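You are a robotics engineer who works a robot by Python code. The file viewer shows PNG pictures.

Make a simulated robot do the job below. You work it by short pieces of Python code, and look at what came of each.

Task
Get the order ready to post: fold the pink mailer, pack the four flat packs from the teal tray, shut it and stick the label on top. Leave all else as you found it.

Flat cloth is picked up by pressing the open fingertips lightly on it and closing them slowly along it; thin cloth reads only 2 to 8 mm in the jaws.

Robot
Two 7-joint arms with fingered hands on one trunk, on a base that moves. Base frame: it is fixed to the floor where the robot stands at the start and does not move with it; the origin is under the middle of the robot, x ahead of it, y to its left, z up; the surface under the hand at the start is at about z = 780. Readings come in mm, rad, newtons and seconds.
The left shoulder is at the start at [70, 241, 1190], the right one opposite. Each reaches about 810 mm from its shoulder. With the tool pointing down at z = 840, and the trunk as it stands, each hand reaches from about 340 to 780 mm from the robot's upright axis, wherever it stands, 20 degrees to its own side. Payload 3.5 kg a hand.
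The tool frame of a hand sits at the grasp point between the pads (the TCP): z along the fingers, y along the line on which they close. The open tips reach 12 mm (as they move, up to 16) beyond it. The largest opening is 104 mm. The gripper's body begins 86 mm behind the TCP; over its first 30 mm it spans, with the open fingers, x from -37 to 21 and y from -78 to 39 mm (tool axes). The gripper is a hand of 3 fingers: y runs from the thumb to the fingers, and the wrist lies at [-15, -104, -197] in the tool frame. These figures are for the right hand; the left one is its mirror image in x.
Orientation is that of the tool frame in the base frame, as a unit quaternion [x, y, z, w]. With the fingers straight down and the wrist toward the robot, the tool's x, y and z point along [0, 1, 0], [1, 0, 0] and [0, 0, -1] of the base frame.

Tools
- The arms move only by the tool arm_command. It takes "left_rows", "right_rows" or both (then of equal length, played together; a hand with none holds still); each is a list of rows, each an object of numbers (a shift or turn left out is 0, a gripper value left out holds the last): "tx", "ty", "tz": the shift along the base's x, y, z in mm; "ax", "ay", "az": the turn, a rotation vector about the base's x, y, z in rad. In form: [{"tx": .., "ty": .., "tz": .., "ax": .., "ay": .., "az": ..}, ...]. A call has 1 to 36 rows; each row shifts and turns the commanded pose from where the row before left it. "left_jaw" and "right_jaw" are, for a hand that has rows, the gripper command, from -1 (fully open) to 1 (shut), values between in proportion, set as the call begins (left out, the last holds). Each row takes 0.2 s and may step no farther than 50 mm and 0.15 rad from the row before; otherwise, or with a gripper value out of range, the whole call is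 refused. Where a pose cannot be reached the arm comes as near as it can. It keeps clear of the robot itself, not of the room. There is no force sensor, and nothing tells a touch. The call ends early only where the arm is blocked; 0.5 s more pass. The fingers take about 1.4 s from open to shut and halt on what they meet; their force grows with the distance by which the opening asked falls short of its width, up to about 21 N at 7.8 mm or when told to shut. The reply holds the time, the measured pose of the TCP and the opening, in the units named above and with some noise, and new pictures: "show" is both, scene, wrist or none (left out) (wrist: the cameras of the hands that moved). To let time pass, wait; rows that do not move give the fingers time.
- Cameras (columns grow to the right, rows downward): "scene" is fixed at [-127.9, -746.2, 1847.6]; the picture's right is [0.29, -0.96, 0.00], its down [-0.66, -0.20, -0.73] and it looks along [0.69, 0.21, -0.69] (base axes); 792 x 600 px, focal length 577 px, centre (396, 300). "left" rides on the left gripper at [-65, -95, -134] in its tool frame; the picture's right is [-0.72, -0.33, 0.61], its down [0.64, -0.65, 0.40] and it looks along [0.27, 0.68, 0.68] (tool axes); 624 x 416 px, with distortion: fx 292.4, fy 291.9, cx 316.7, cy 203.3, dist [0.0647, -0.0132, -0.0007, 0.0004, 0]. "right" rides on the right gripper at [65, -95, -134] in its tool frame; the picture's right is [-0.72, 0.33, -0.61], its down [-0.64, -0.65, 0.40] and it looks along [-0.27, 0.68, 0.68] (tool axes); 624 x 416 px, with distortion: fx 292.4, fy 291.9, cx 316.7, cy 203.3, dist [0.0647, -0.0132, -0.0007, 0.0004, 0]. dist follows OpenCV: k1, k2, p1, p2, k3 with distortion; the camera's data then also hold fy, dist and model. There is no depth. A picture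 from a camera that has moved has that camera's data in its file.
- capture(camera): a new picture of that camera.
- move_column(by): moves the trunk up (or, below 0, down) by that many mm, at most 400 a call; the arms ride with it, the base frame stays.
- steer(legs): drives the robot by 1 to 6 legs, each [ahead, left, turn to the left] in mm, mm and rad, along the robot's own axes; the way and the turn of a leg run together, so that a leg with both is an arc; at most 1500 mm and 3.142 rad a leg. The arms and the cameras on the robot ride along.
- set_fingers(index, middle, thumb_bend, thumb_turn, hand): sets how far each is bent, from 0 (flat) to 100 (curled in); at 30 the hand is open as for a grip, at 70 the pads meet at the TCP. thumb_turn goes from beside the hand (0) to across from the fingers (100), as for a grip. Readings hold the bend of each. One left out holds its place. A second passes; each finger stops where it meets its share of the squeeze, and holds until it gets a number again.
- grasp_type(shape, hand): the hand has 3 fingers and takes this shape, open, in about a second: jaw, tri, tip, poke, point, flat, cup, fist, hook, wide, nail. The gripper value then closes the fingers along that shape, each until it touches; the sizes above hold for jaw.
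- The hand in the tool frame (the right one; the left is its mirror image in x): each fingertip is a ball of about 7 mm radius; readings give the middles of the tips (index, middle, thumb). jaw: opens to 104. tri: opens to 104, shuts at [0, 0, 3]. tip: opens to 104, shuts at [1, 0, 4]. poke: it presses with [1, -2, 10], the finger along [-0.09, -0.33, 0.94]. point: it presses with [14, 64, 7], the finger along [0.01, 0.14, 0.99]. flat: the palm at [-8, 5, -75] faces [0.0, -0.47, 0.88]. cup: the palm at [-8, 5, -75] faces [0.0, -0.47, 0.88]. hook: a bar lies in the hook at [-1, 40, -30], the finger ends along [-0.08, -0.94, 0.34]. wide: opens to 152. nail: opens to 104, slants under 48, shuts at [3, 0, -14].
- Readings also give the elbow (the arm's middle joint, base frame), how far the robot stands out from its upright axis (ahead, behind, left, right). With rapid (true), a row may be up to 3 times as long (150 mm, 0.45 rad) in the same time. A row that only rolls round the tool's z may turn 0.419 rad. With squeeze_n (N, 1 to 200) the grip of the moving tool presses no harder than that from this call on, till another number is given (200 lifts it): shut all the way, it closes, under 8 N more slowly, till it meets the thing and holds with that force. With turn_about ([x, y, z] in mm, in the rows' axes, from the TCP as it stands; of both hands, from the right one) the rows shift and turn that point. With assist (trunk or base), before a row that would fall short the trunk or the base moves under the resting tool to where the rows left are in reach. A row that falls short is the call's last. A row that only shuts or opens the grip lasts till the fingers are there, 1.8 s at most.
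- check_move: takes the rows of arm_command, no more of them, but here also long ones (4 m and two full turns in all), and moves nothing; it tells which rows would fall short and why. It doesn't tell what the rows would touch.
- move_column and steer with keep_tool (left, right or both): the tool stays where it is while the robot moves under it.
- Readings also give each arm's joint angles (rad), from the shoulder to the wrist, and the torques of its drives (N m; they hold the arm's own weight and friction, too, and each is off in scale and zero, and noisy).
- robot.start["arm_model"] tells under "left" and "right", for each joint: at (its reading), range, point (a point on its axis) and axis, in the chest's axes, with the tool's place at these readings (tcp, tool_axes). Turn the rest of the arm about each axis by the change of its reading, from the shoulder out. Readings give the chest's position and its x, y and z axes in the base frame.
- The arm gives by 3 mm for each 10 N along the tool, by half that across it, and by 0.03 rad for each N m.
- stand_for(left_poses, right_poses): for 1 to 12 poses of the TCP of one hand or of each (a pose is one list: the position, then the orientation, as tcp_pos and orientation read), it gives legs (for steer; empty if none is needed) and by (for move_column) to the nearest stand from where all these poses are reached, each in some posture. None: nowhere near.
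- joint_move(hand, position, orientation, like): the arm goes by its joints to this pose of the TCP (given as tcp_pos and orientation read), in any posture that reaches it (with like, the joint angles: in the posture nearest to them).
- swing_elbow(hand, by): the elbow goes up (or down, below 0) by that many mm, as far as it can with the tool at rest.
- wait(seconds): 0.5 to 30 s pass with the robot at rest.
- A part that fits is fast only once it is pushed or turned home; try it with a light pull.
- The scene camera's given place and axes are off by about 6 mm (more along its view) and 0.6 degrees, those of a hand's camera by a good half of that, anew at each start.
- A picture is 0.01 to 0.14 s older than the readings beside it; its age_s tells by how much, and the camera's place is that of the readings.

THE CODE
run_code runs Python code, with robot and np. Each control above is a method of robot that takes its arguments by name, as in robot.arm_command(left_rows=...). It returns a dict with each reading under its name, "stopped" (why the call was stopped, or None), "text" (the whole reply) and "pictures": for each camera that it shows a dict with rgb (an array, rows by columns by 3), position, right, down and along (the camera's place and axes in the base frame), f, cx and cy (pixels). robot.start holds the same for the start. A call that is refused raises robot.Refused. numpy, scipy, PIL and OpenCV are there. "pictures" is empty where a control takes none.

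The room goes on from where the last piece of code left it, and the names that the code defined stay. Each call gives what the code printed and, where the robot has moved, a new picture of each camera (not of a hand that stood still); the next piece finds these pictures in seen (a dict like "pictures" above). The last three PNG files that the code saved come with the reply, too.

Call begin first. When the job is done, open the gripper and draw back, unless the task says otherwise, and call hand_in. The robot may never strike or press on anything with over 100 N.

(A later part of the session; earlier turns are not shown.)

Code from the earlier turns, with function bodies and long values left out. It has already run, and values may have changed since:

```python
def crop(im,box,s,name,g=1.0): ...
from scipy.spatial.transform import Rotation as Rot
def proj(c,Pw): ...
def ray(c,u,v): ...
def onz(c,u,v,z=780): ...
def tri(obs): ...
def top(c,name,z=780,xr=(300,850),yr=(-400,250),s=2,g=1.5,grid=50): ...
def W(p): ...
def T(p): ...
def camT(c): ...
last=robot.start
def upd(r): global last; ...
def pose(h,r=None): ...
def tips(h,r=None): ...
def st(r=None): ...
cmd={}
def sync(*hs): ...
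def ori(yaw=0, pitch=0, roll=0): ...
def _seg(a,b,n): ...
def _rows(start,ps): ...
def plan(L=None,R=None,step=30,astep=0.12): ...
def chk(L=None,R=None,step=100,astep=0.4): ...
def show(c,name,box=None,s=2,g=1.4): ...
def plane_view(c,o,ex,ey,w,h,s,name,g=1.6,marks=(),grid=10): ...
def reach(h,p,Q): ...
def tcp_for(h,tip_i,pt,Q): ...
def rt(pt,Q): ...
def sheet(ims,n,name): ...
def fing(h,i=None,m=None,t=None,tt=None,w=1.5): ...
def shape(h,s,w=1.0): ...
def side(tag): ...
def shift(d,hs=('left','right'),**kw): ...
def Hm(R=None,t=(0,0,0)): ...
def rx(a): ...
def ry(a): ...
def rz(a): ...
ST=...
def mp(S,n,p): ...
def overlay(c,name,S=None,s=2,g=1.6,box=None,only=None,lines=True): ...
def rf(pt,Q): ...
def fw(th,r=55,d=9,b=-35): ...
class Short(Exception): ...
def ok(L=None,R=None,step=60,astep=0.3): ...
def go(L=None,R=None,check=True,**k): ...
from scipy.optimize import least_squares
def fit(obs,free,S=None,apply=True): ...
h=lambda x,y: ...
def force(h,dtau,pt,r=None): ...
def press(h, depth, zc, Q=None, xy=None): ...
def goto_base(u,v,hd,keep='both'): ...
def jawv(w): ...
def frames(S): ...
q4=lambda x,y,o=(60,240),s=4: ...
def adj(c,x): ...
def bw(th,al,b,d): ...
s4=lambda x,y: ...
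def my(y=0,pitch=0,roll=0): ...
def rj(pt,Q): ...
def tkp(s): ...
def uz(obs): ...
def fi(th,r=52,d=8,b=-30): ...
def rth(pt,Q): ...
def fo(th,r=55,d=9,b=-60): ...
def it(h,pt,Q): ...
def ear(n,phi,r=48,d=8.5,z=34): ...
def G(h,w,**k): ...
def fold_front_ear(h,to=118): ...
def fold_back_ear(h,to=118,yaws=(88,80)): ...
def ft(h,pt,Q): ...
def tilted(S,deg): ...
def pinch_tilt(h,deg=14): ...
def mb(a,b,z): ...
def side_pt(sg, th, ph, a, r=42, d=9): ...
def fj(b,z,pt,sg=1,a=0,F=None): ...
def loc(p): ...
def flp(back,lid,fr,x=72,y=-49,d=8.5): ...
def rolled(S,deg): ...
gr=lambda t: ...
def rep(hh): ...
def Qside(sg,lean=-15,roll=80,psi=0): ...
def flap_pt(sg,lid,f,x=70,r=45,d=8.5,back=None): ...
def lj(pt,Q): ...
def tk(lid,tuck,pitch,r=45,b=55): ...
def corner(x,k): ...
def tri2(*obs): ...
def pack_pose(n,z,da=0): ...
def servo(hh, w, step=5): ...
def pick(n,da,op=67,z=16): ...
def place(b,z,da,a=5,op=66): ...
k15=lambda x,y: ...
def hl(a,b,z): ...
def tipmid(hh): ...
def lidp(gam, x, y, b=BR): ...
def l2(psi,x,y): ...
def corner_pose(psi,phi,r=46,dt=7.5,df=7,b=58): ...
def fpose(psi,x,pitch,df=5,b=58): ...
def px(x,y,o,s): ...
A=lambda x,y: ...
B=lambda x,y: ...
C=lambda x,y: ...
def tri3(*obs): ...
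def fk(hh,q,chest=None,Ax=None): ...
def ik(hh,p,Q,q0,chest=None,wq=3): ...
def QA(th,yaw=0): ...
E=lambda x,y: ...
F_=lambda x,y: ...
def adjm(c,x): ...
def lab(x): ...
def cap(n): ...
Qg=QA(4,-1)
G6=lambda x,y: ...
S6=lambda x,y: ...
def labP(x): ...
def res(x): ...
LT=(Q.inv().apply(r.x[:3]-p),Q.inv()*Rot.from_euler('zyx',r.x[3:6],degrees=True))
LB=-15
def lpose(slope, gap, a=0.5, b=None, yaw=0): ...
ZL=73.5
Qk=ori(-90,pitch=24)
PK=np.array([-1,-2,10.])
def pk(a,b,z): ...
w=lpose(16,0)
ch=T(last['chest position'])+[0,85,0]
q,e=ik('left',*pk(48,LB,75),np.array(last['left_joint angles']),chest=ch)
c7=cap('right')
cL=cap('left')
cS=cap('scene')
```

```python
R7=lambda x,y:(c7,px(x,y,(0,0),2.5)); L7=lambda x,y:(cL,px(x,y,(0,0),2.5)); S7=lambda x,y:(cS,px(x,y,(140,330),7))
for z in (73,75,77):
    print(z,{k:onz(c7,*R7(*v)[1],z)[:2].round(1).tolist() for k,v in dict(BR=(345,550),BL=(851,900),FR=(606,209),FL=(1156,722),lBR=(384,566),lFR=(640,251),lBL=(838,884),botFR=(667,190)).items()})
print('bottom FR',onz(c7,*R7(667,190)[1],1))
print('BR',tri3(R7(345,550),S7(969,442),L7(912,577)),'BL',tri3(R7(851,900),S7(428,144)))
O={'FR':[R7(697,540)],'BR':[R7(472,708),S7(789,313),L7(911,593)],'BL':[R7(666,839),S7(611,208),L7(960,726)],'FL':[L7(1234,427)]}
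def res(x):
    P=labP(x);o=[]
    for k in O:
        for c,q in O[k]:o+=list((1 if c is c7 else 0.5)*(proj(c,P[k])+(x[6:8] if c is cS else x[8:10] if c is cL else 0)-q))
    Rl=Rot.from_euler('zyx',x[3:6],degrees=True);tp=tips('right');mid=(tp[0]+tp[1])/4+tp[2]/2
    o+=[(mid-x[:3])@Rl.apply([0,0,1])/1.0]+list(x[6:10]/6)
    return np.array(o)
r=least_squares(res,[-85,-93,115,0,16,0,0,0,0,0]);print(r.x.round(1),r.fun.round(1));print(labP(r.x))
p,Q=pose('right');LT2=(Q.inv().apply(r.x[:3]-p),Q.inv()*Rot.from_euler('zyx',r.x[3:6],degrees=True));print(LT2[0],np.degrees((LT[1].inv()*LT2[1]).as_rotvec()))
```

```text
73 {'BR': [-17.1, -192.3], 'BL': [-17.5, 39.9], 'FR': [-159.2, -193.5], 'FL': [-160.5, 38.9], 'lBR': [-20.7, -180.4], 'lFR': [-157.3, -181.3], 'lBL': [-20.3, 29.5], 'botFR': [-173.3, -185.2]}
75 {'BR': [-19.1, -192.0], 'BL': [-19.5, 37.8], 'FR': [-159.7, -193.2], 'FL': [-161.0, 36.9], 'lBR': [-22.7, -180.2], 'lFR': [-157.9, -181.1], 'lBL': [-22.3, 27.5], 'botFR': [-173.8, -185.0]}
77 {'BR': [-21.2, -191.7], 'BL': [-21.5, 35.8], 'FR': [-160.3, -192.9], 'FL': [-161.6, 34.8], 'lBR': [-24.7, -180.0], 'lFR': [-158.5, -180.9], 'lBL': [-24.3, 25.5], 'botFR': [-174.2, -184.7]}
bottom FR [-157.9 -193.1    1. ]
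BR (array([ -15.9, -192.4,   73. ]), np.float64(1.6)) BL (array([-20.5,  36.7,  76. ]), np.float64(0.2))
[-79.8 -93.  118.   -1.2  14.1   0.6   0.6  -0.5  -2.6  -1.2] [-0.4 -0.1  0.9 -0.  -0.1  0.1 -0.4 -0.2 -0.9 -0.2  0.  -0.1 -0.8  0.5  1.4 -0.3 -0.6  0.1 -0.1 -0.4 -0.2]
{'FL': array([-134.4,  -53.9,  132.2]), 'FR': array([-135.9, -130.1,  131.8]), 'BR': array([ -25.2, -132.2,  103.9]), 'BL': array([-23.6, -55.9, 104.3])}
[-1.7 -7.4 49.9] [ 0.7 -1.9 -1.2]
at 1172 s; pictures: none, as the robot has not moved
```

```python
ST.update(u=-88.6,v=-76.8,yaw=0.4);LT=LT2
go(R=[lpose(15.5,15,a=-0.4)],step=5,quiet=True)
servo('right',lpose(15.5,4,a=-0.4),step=3)
go(L=[pk(50,20,135)],step=10,quiet=True);upd(robot.wait(seconds=0.6));st()
c7=cap('right');cL=cap('left');cS=cap('scene')
overlay(c7,'a.png',g=1.4,s=3,box=(110,50,500,390),lines=False);overlay(cL,'b.png',g=1.6,s=3,box=(230,0,624,330),lines=False)
p,Q=pose('right');print({k:loc(p+Q.apply(LT[0])+(Q*LT[1]).apply([sx*57.1,sy*38.15,0])) for k,(sx,sy) in dict(FL=(-1,1),FR=(-1,-1),BR=(1,-1),BL=(1,1)).items()})
```

```text
!! left elbow [-277.   213.9  252.4]
  !! left elbow [-277.   213.9  252.4]
  !! left elbow [-277.   213.9  252.4]
  servo [-136.3  -95.4  105.8] err [-0.7 -0.5  0.5]
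  !! left elbow [-282.3  213.7  231.8]
t 1177.2 stopped None robot [-604.8 -214.4] -15.6 chest [-523.8 -215.7  321.9]
left [-39.2 -54.3 145. ] y [0.0, -0.92, 0.4] z [-0.0, -0.4, -0.92] poke open 0.0 elb [-282.3  213.7  231.8] q [1.37, 0.75, -0.94, 1.34, 2.14, -1.31, -1.15]
   tips [[-43.1, -53.4, 142.3], [-30.2, -31.6, 186.8], [-45.1, -35.4, 181.8]] bend [71.0, 93.0, 100.0, 100.0]
right [-136.3  -95.4  105.9] y [-0.39, -0.01, -0.92] z [0.92, 0.02, -0.39] jaw open 0.0 elb [-220.1 -357.2  296.1] q [1.74, -0.24, -1.64, 1.64, 1.0, -1.67, -1.3]
   tips [[-134.0, -101.1, 100.5], [-134.8, -84.9, 101.4], [-131.2, -95.6, 109.6]] bend [70.0, 71.0, 71.0, 100.0]
{'FL': array([-54. ,  22.7, 108.6]), 'FR': array([-54.2, -53.6, 108.6]), 'BR': array([ 55.8, -54. ,  78.1]), 'BL': array([56.1, 22.3, 78. ])}
at 1177 s; pictures: scene, right, left, a.png, b.png
```

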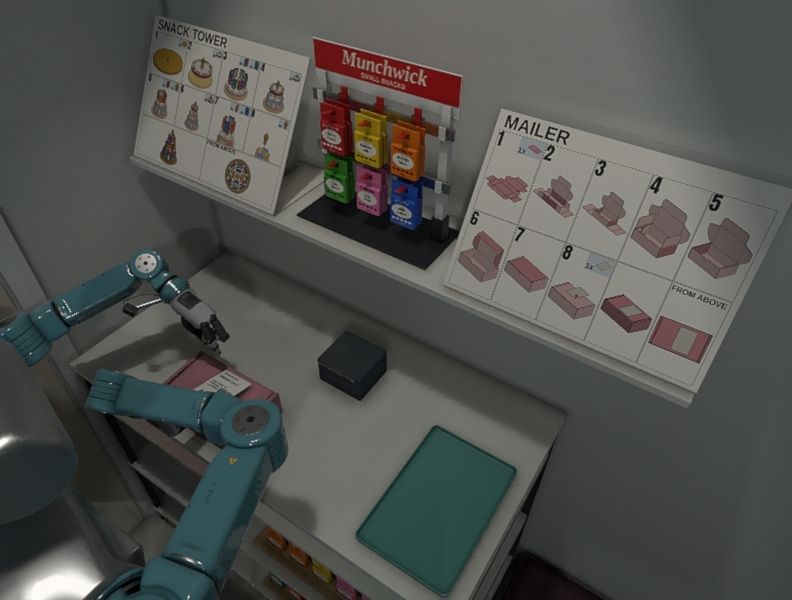

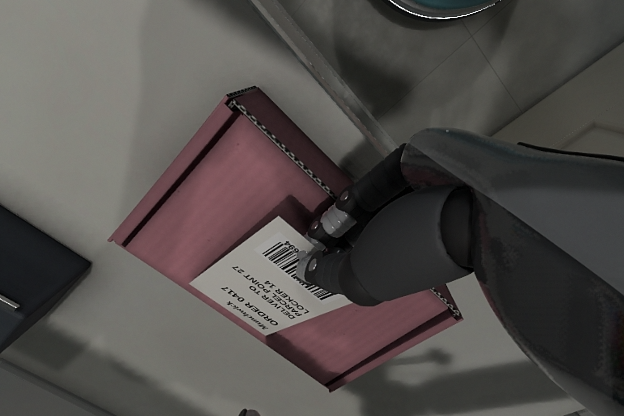

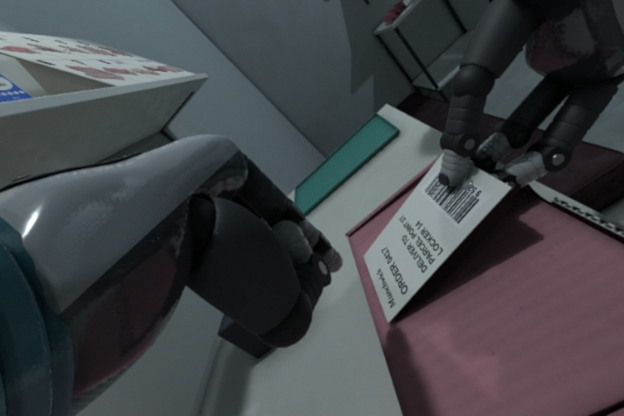

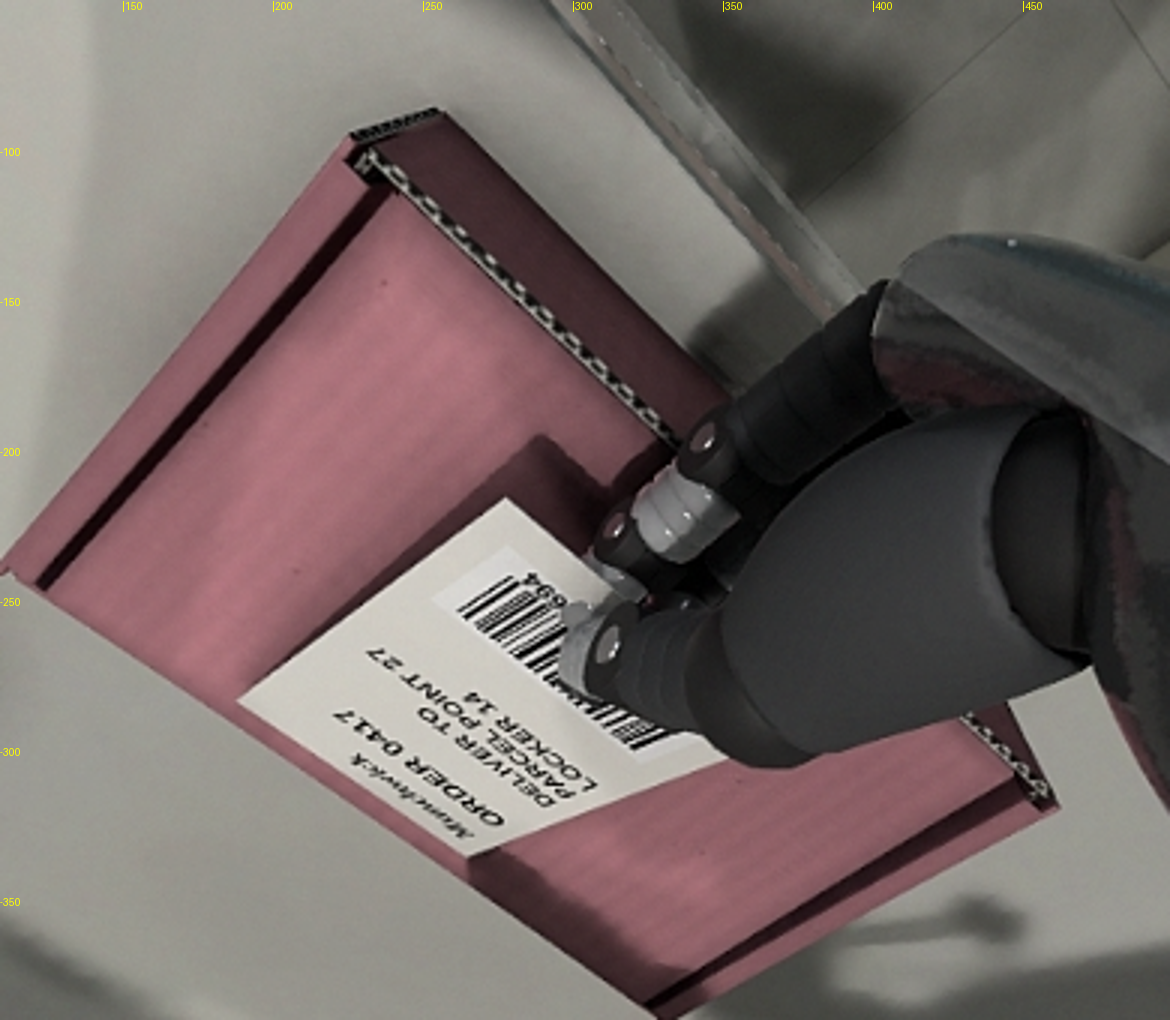

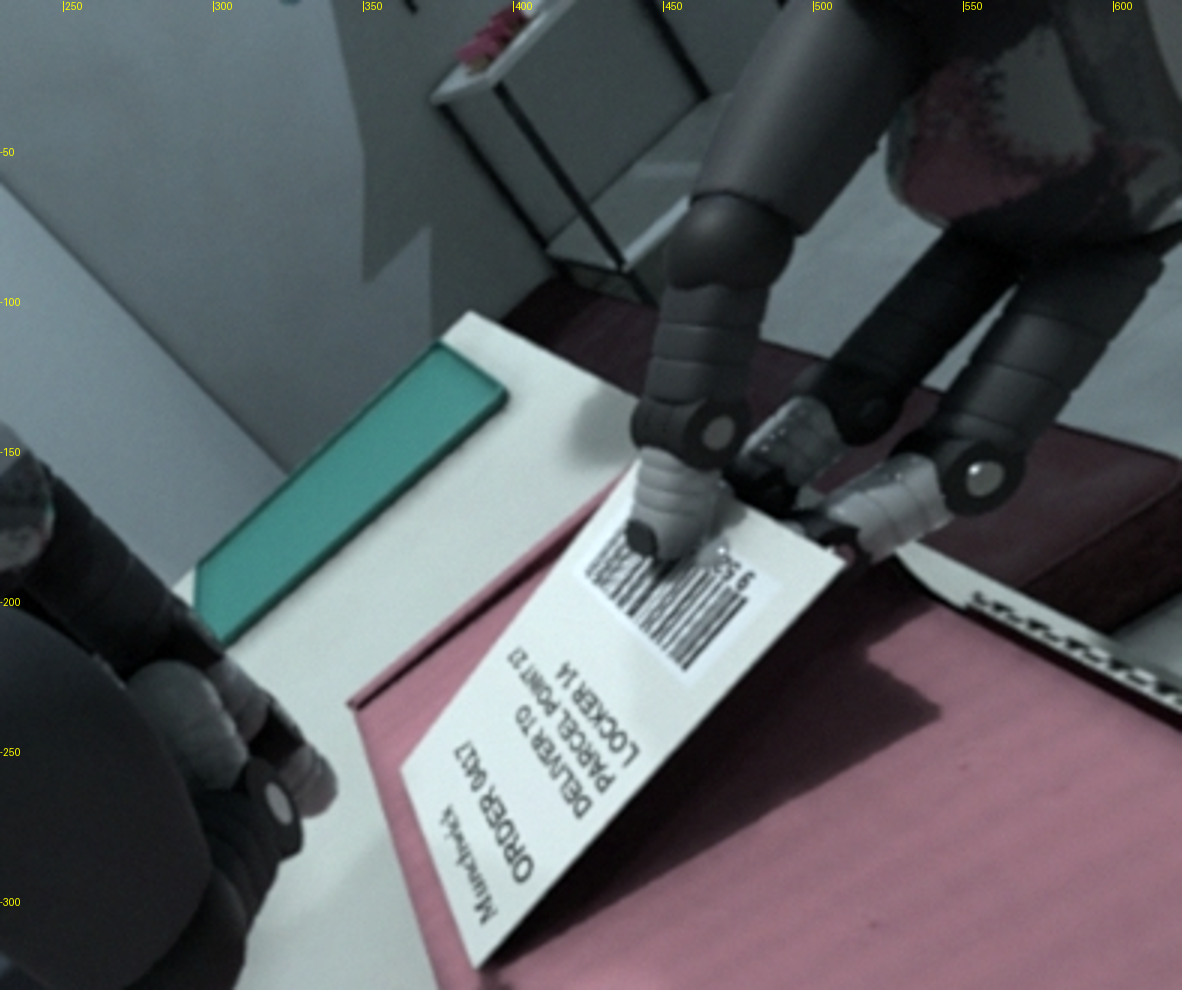

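```python
p,Q=pose('left');TK=Q.inv().apply(tips('left')[0]-p);print(TK)
def pk(a,b,z): return (mb(a,b,z+7)-Qk.apply(TK),Qk)   # z = height of the underside of the tip
go(R=(cmd['right'][0]+[1,0,-6],cmd['right'][1]),step=2,quiet=True)
go(L=[pk(49,LB,110)],step=10,quiet=True)
servo('left',pk(49,LB,86))
rep('left');rep('right')
t0=np.array(last['left_joint torques'])
for dz in (5,3,2,2):
    go(L=(cmd['left'][0]+[0,0,-dz],Qk),step=3,quiet=True,check=False)
    print(loc(tips('left')[0]),force('left',np.array(last['left_joint torques'])-t0,tips('left')[0]))
c7=cap('right');cL=cap('left')
overlay(c7,'a.png',g=1.4,s=3,box=(110,70,500,410),lines=False);overlay(cL,'b.png',g=1.6,s=3,box=(230,0,624,330),lines=False)
```

```text
[-3.9 -2.   2.1]
  !! left elbow [-282.3  213.7  231.8]
  servo [-36.2 -93.4  95.4] err [-0.6 -0.9 -0.3]
[array([ 48.4, -15.9,  92.7]), array([ 61.3,   5.9, 137.1]), array([ 46.4,   2.1, 132.1])] [71.0, 93.0, 100.0, 100.0] 0.0
[array([-43.4, -21.8,  93.2]), array([-44.8,  -6.4,  94. ]), array([-42.7, -17.2, 103.4])] [70.0, 71.0, 70.0, 100.0] 0.0
Traceback (most recent call last):
  File "code158", line 10, in <module>
    print(loc(tips('left')[0]),force('left',np.array(last['left_joint torques'])-t0,tips('left')[0]))
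                               ~~~~~^^^^^^^^^^^^^^^^^^^^^^^^^^^^^^^^^^^^^^^^^^^^^^^^^^^^^^^^^^^^^^^^
  File "code32", line 13, in force
    r=r or last;_,_,pts,axs=fk(h,r[h+'_joint angles'],r)
                            ~~^^^^^^^^^^^^^^^^^^^^^^^^^^
  File "code141", line 9, in fk
    ch=T(last['chest position']) if chest is None else np.array(chest,float)
                                                       ~~~~~~~~^^^^^^^^^^^^^
TypeError: float() argument must be a string or a real number, not 'dict'
at 1182 s; pictures: scene, right, left
```

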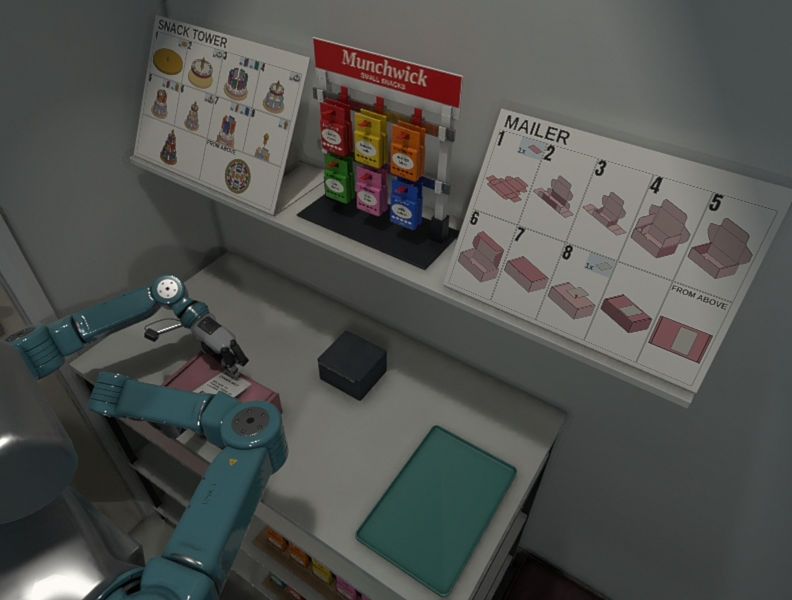

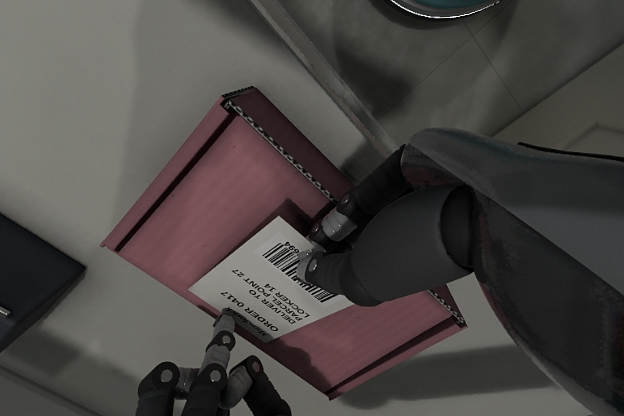

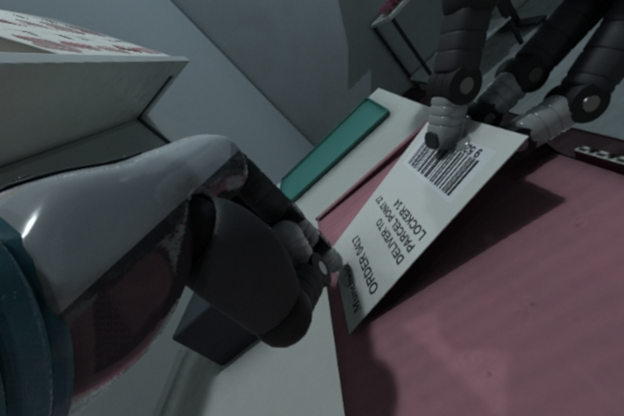

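```python
def force(hh,dtau,pt):
    q=np.array(last[hh+'_joint angles'],float);p,Q,_=fk(hh,q);l=Q.inv().apply(np.asarray(pt)-p);J=[]
    for i in range(7):
        d=np.zeros(7);d[i]=1e-4;p2,Q2,_=fk(hh,q+d);J.append((p2+Q2.apply(l)-pt)/1e-4/1000)
    return np.linalg.lstsq(np.array(J),dtau,rcond=None)[0].round(1)
t0=np.array(last['left_joint torques']);print(loc(tips('left')[0]))
for dz in (3,2,2):
    go(L=(cmd['left'][0]+[0,0,-dz],Qk),step=3,quiet=True,check=False)
    print(loc(tips('left')[0]),force('left',np.array(last['left_joint torques'])-t0,tips('left')[0]))
rep('right')
c7=cap('right');cL=cap('left')
overlay(c7,'a.png',g=1.4,s=4,box=(140,150,400,410),lines=False);overlay(cL,'b.png',g=1.6,s=3,box=(230,20,624,380),lines=False)
```

```text
[ 48.5 -14.6  87.9]
[ 48.9 -15.1  84.2] [ 0.3 -0.2 -0.2]
[ 48.7 -15.6  83.5] [ 0.  -0.2 -0.4]
[ 48.  -15.2  82. ] [-2.1  1.4 -1.5]
[array([-43.6, -21.8,  93.2]), array([-45. ,  -6.3,  93.9]), array([-42.8, -17.1, 103.4])] [70.0, 71.0, 70.0, 100.0] 0.0
at 1183 s; pictures: scene, left, a.png, b.png
```

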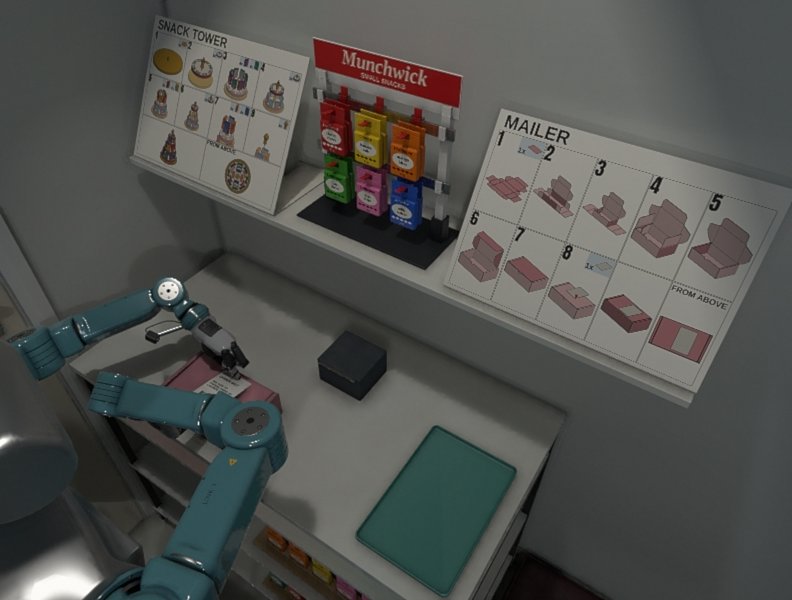

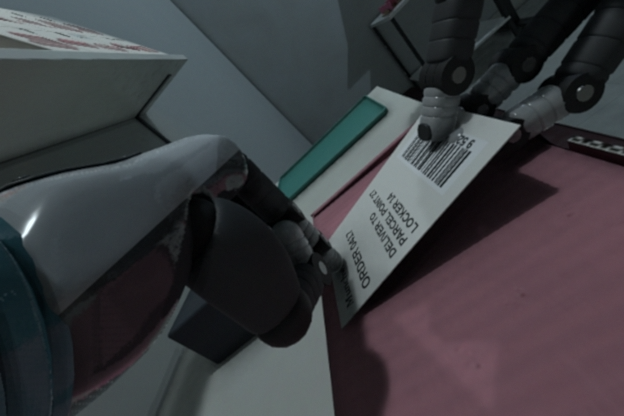

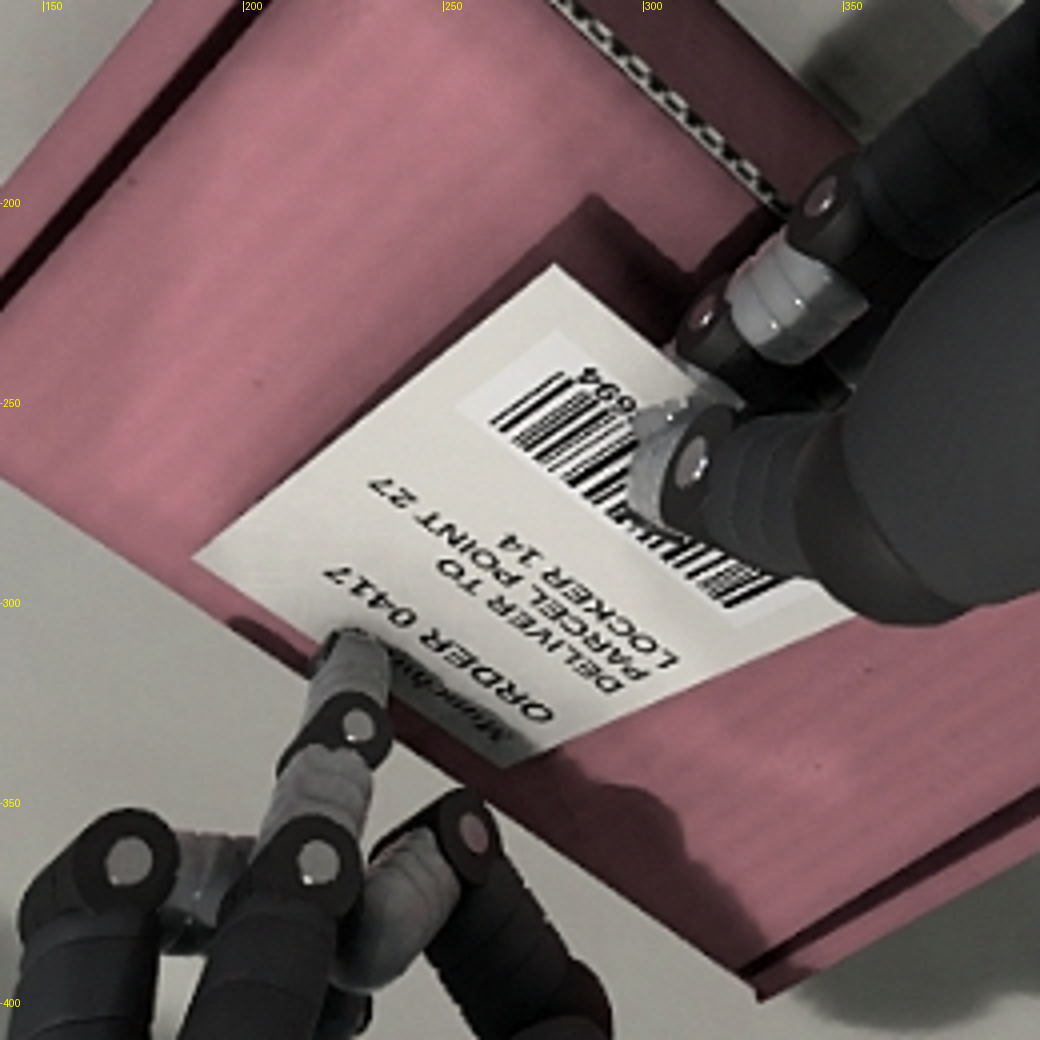

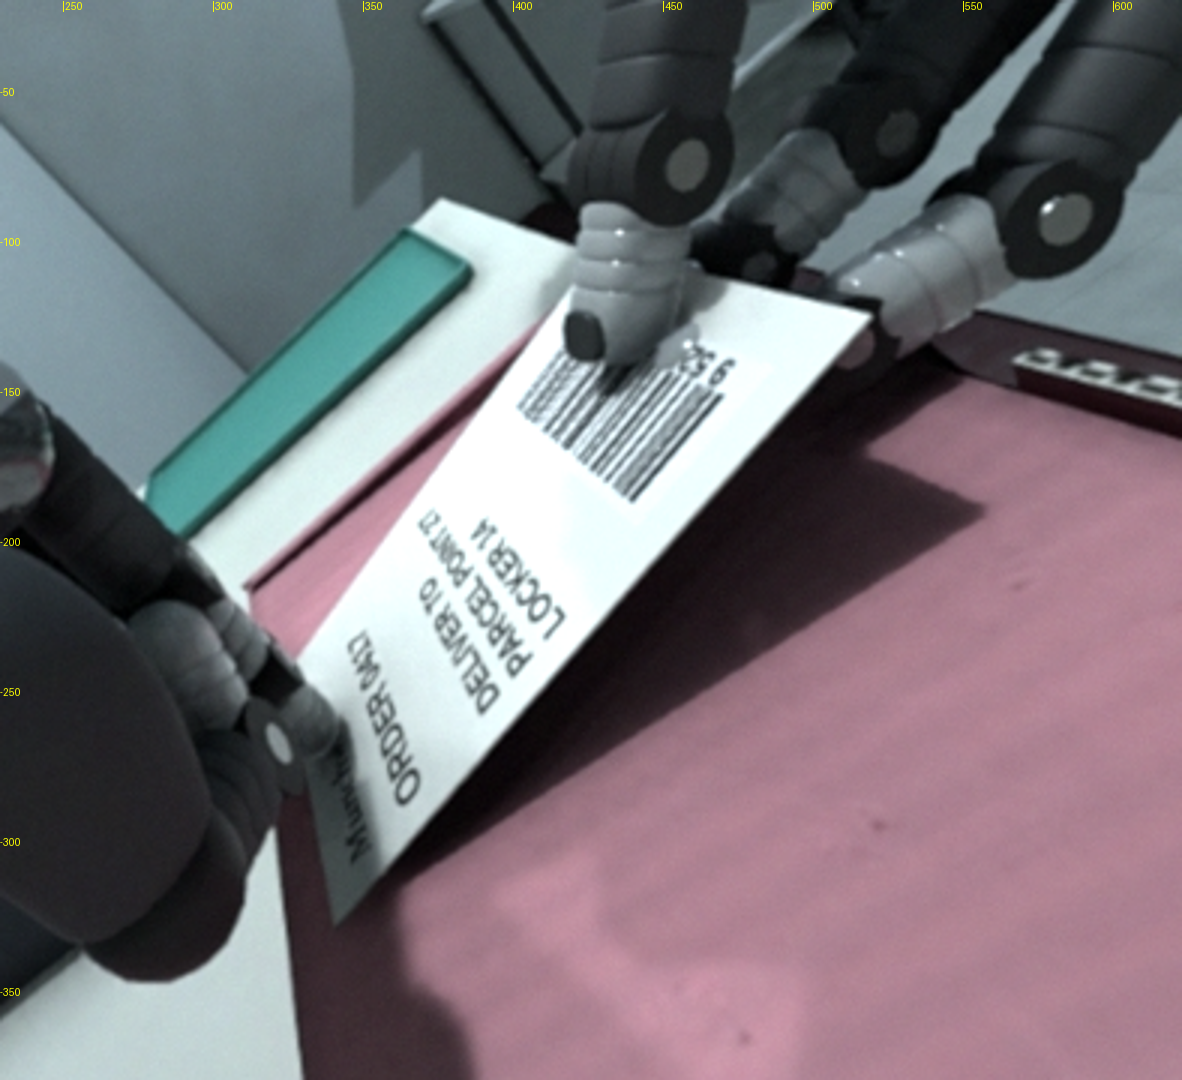

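```python
for dz in (2,1.5):
    go(L=(cmd['left'][0]+[0,0,-dz],Qk),step=3,quiet=True,check=False)
    print(loc(tips('left')[0]),force('left',np.array(last['left_joint torques'])-t0,tips('left')[0]))
fing('right',t=56,w=0.5);rep('right')
print(loc(tips('left')[0]),force('left',np.array(last['left_joint torques'])-t0,tips('left')[0]))
c7=cap('right');cL=cap('left')
overlay(c7,'a.png',g=1.4,s=4,box=(140,150,400,410),lines=False);overlay(cL,'b.png',g=1.6,s=3,box=(230,20,624,380),lines=False)
```

```text
[ 50.6 -17.4  82.7] [-0.8 -0.8 -6. ]
[ 51.5 -18.6  82.5] [-2.8 -0.3 -6.9]
[array([-43.9, -22.3,  95.6]), array([-43.7,  -6. ,  93.2]), array([-33.8, -15.2, 119.6])] [70.0, 70.0, 58.0, 100.0] 13.0
[ 50.7 -17.3  82.2] [-2.2  0.9 -7.7]
at 1186 s; pictures: scene, right, a.png, b.png
```

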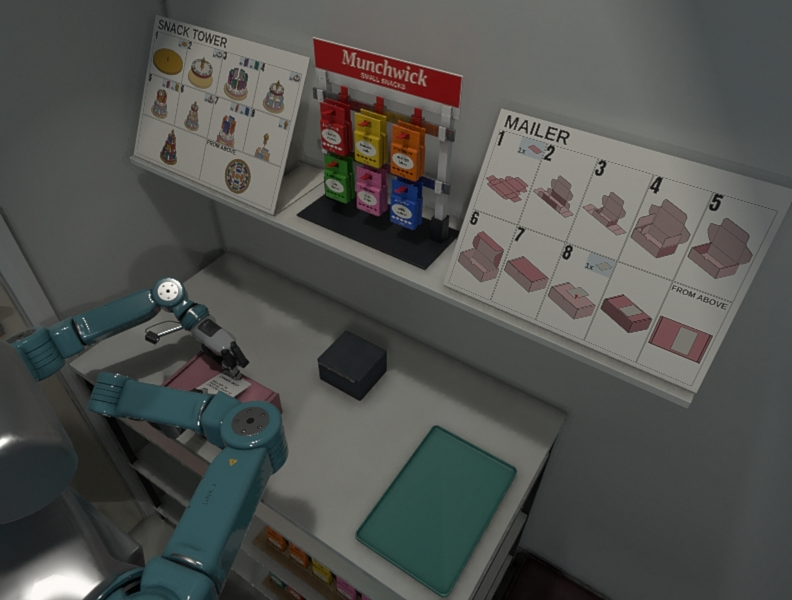

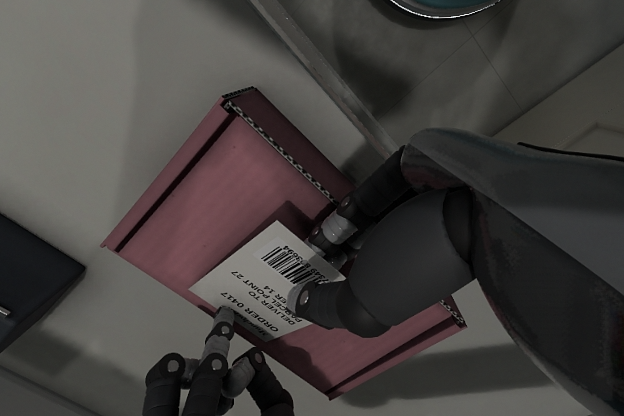

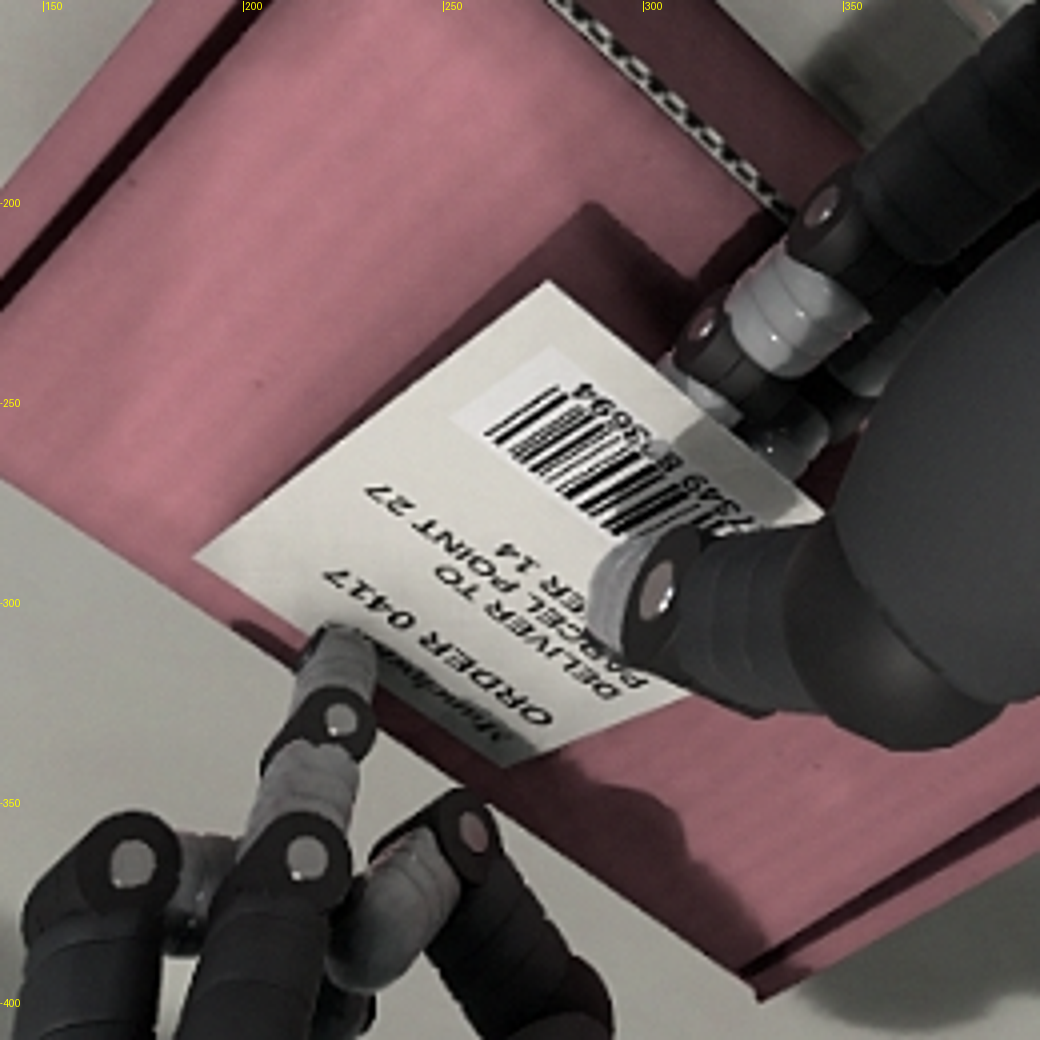

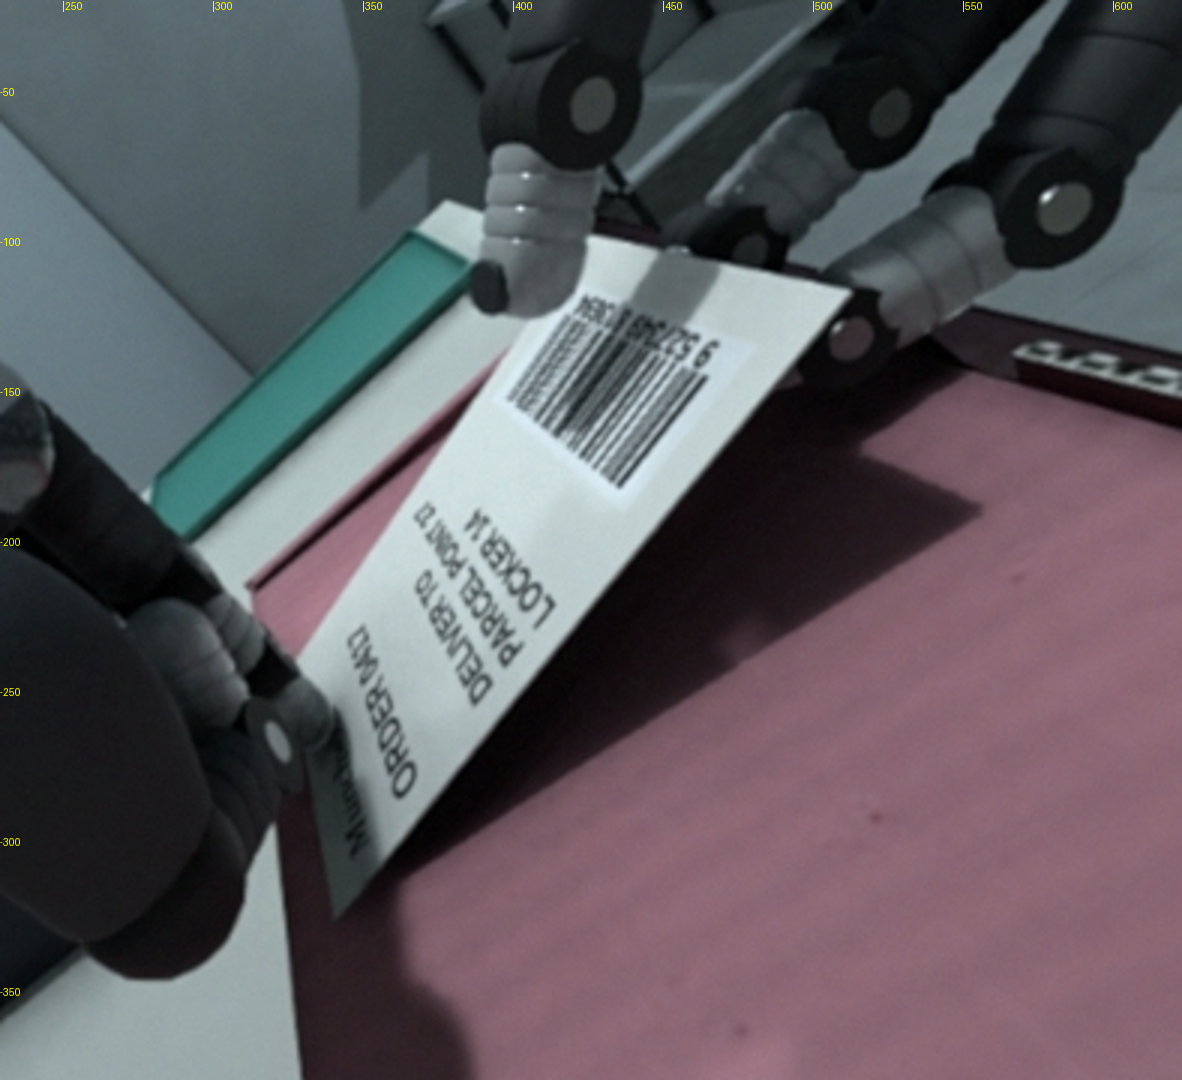

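```python
p0,Q0=cmd['right']
go(R=[(p0+[-8,0,-2.5],Q0),(p0+[-18,0,-3],Q0),(p0+[-32,0,-3],Q0)],step=2,quiet=True);upd(robot.wait(seconds=0.6));rep('right')
print(loc(tips('left')[0]),force('left',np.array(last['left_joint torques'])-t0,tips('left')[0]))
c7=cap('right');cL=cap('left')
overlay(c7,'a.png',g=1.4,s=3,box=(90,90,480,416),lines=False);overlay(cL,'b.png',g=1.6,s=3,box=(230,20,624,380),lines=False)
```

```text
[array([-76. , -23.6,  93.3]), array([-75.8,  -7.3,  90.9]), array([-65.8, -16.5, 117.3])] [70.0, 70.0, 58.0, 100.0] 13.8
[ 50.9 -16.   78.8] [-0.2 -0.6 -4. ]
at 1191 s; pictures: scene, right, a.png, b.png
```

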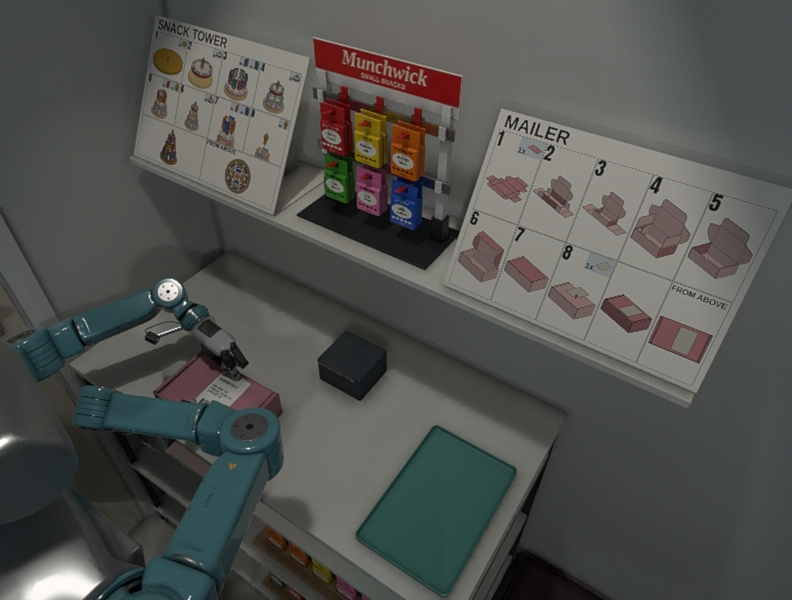

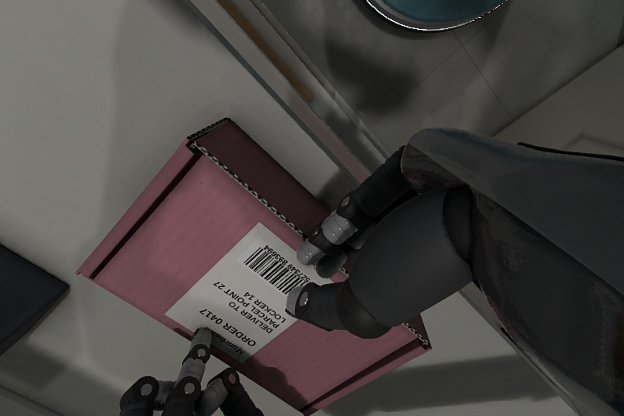

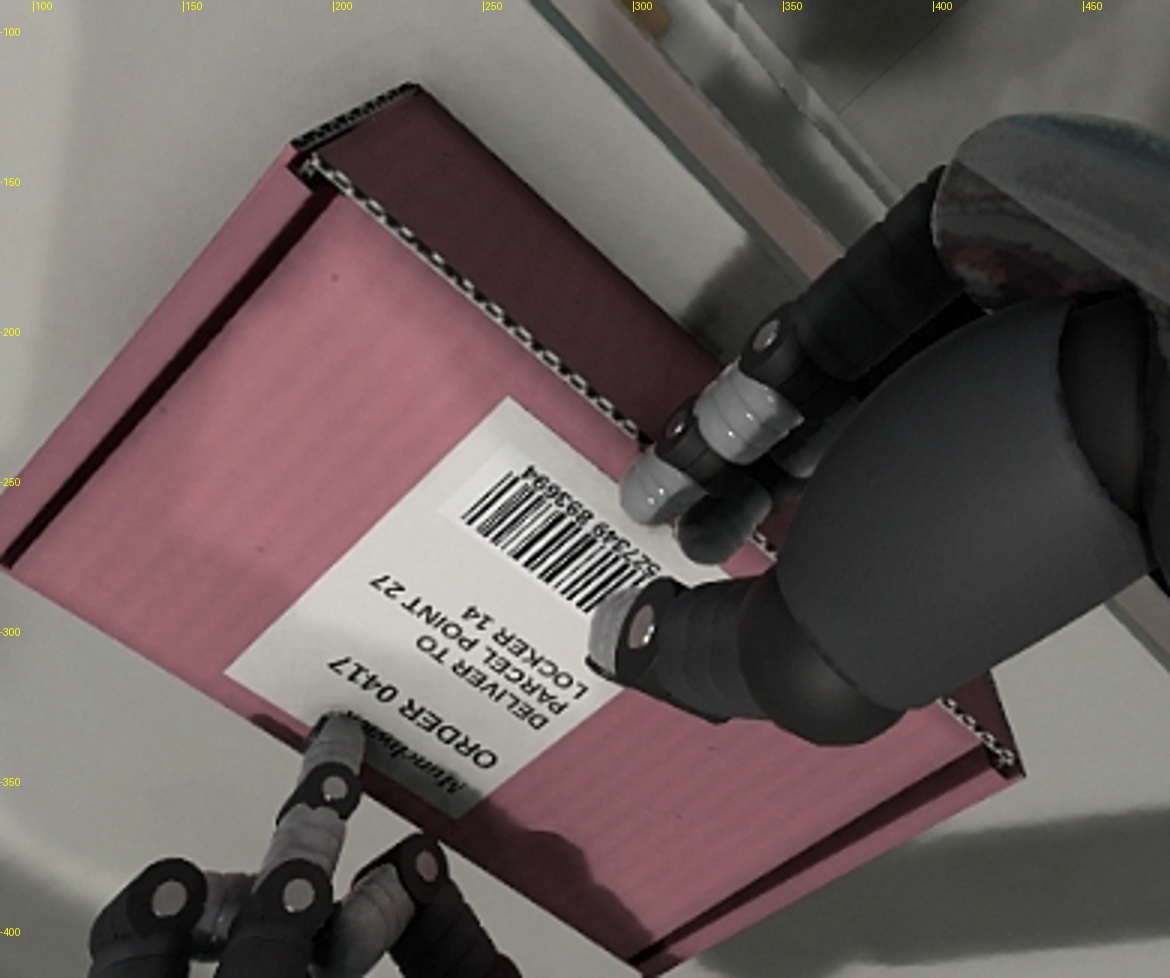

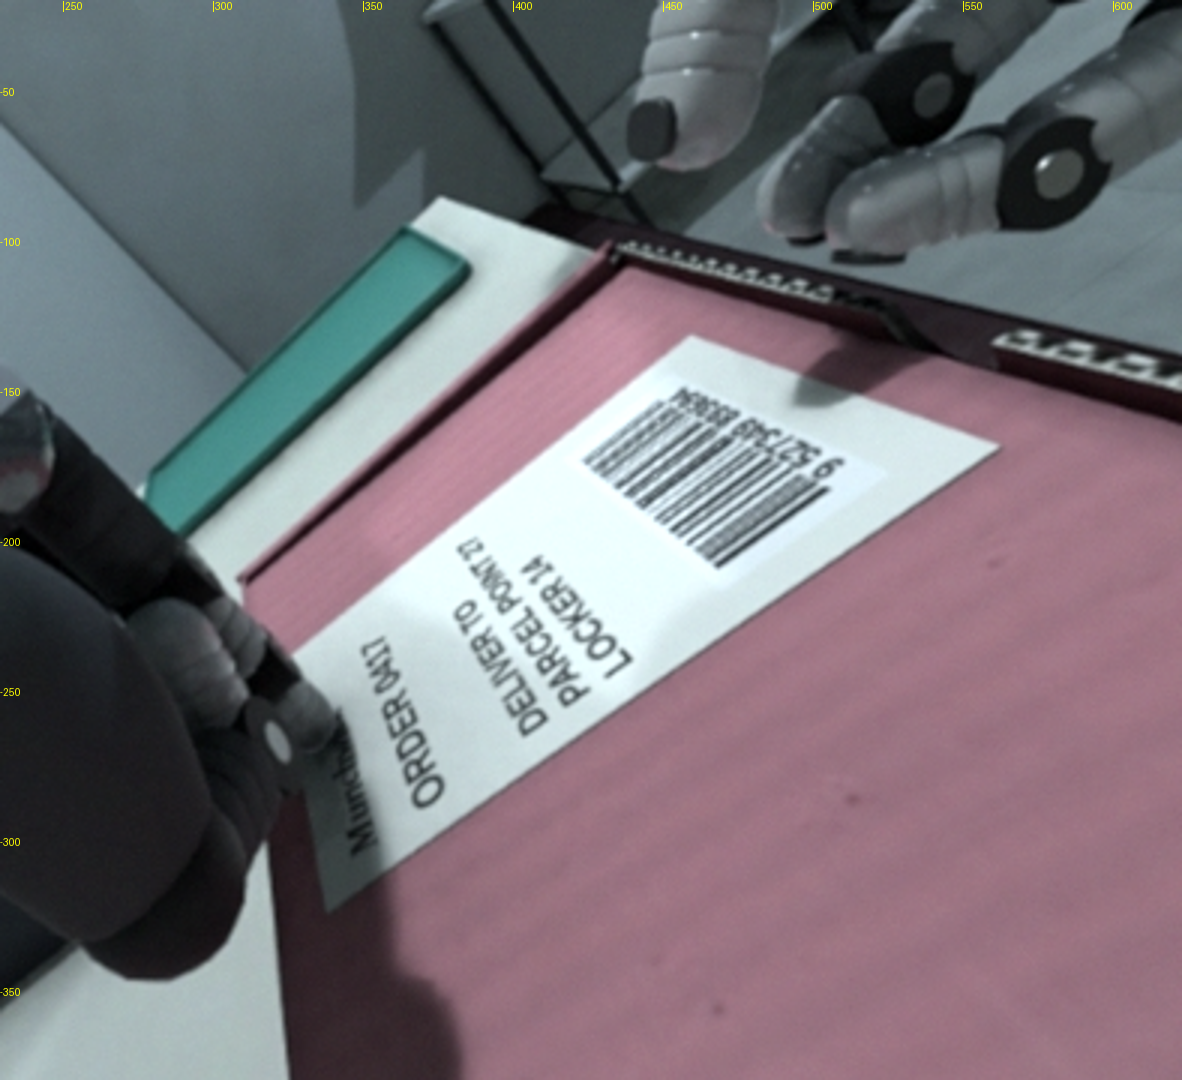

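```python
go(L=(cmd['left'][0]+[0,0,-2.5],Qk),step=3,quiet=True,check=False);upd(robot.wait(seconds=1.5))
print(loc(tips('left')[0]),force('left',np.array(last['left_joint torques'])-t0,tips('left')[0]))
p0,Q0=cmd['right']
go(R=[(p0+[-5,0,40],Q0),(np.array([-130,-230,150.]),QA(15,5))],quiet=True)
go(L=[(cmd['left'][0]+[0,0,10],Qk),(cmd['left'][0]+[0,0,35],Qk)],step=6,quiet=True)
goto_base(-605,-285,0,keep='both');st()
```

```text
[ 48.7 -19.   78.6] [-0.5 -1.2 -6.4]
base None [-603.9 -284.7] -0.1 elbows [-291.1  147.7  221.1] [-203.7 -495.3  314.7]
t 1199.0 stopped None robot [-603.9 -284.7] -15.6 chest [-522.9 -285.3  320.6]
left [-35.5 -91.7 111.5] y [-0.0, -0.91, 0.41] z [-0.0, -0.41, -0.91] poke open 0.0 elb [-291.1  147.7  221.1] q [1.31, 0.77, -0.93, 1.25, 2.16, -1.36, -1.28]
   tips [[-37.4, -94.2, 109.4], [-26.5, -68.8, 153.2], [-41.4, -72.6, 148.2]] bend [71.0, 93.0, 100.0, 100.0]
right [-127.5 -230.2  151.6] y [-0.26, -0.02, -0.96] z [0.96, 0.08, -0.26] fingers open 13.8 elb [-203.7 -495.3  314.7] q [1.8, -0.01, -1.61, 1.98, 0.93, -1.74, -1.28]
   tips [[-124.3, -235.0, 148.9], [-124.7, -218.7, 146.6], [-117.8, -227.5, 174.0]] bend [70.0, 70.0, 58.0, 100.0]
at 1199 s; pictures: scene, right, left
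```

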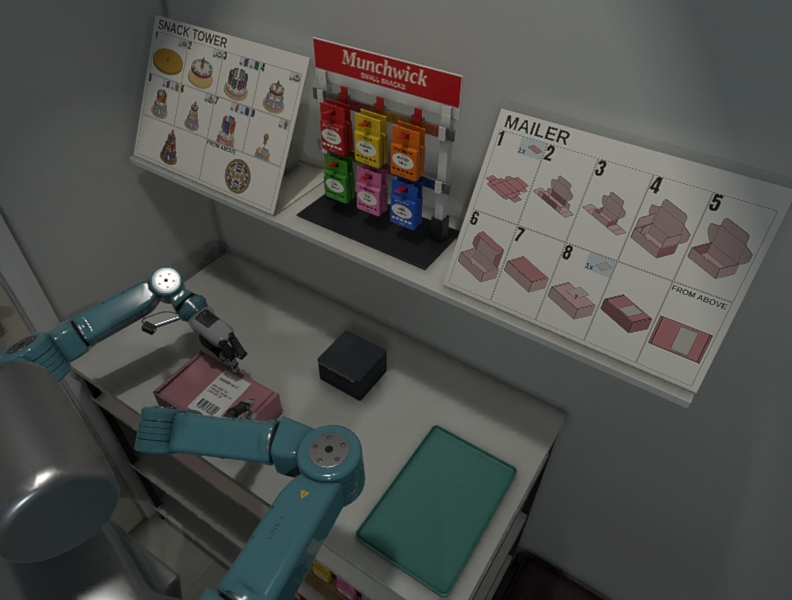

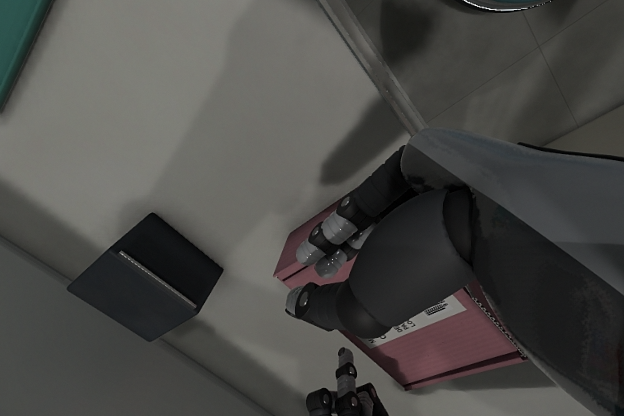

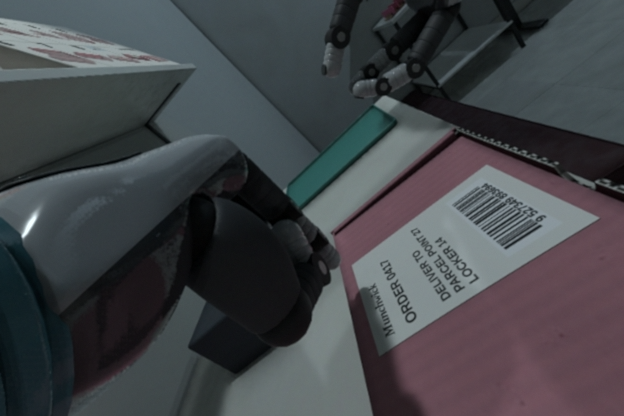

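```python
go(R=[(np.array([-70,-340,165.]),QA(12,5))],quiet=True)
Qk=ori(-90,pitch=18)
def dab(a,b,F=8,zs=71.5,maxd=8,dwell=1.5):
    go(L=[pk(a,b,90),pk(a,b,77)],step=8,quiet=True)
    t0=np.array(last['left_joint torques'])
    for d in np.arange(2,maxd+.1,2):
        go(L=pk(a,b,zs-d),step=3,quiet=True,check=False)
        f=force('left',np.array(last['left_joint torques'])-t0,tips('left')[0])
        if -f[2]>=F:break
    upd(robot.wait(seconds=dwell))
    print((a,b),'d',d,'tip',loc(tips('left')[0]),'f',f,'elbow v',T(last['left_elbow'])[1].round())
    go(L=[pk(a,b,76),pk(a,b,90)],step=5,quiet=True,check=False)
dab(0,LB,F=9,dwell=2.5)
cL=cap('left');overlay(cL,'b.png',g=1.6,s=3,box=(230,60,624,416),lines=False)
```

```text
(0, -15) d 6.0 tip [  2.1 -19.8  78.1] f [  1.3  -2.1 -10.9] elbow v 175.0
at 1209 s; pictures: scene, right, left, b.png
```

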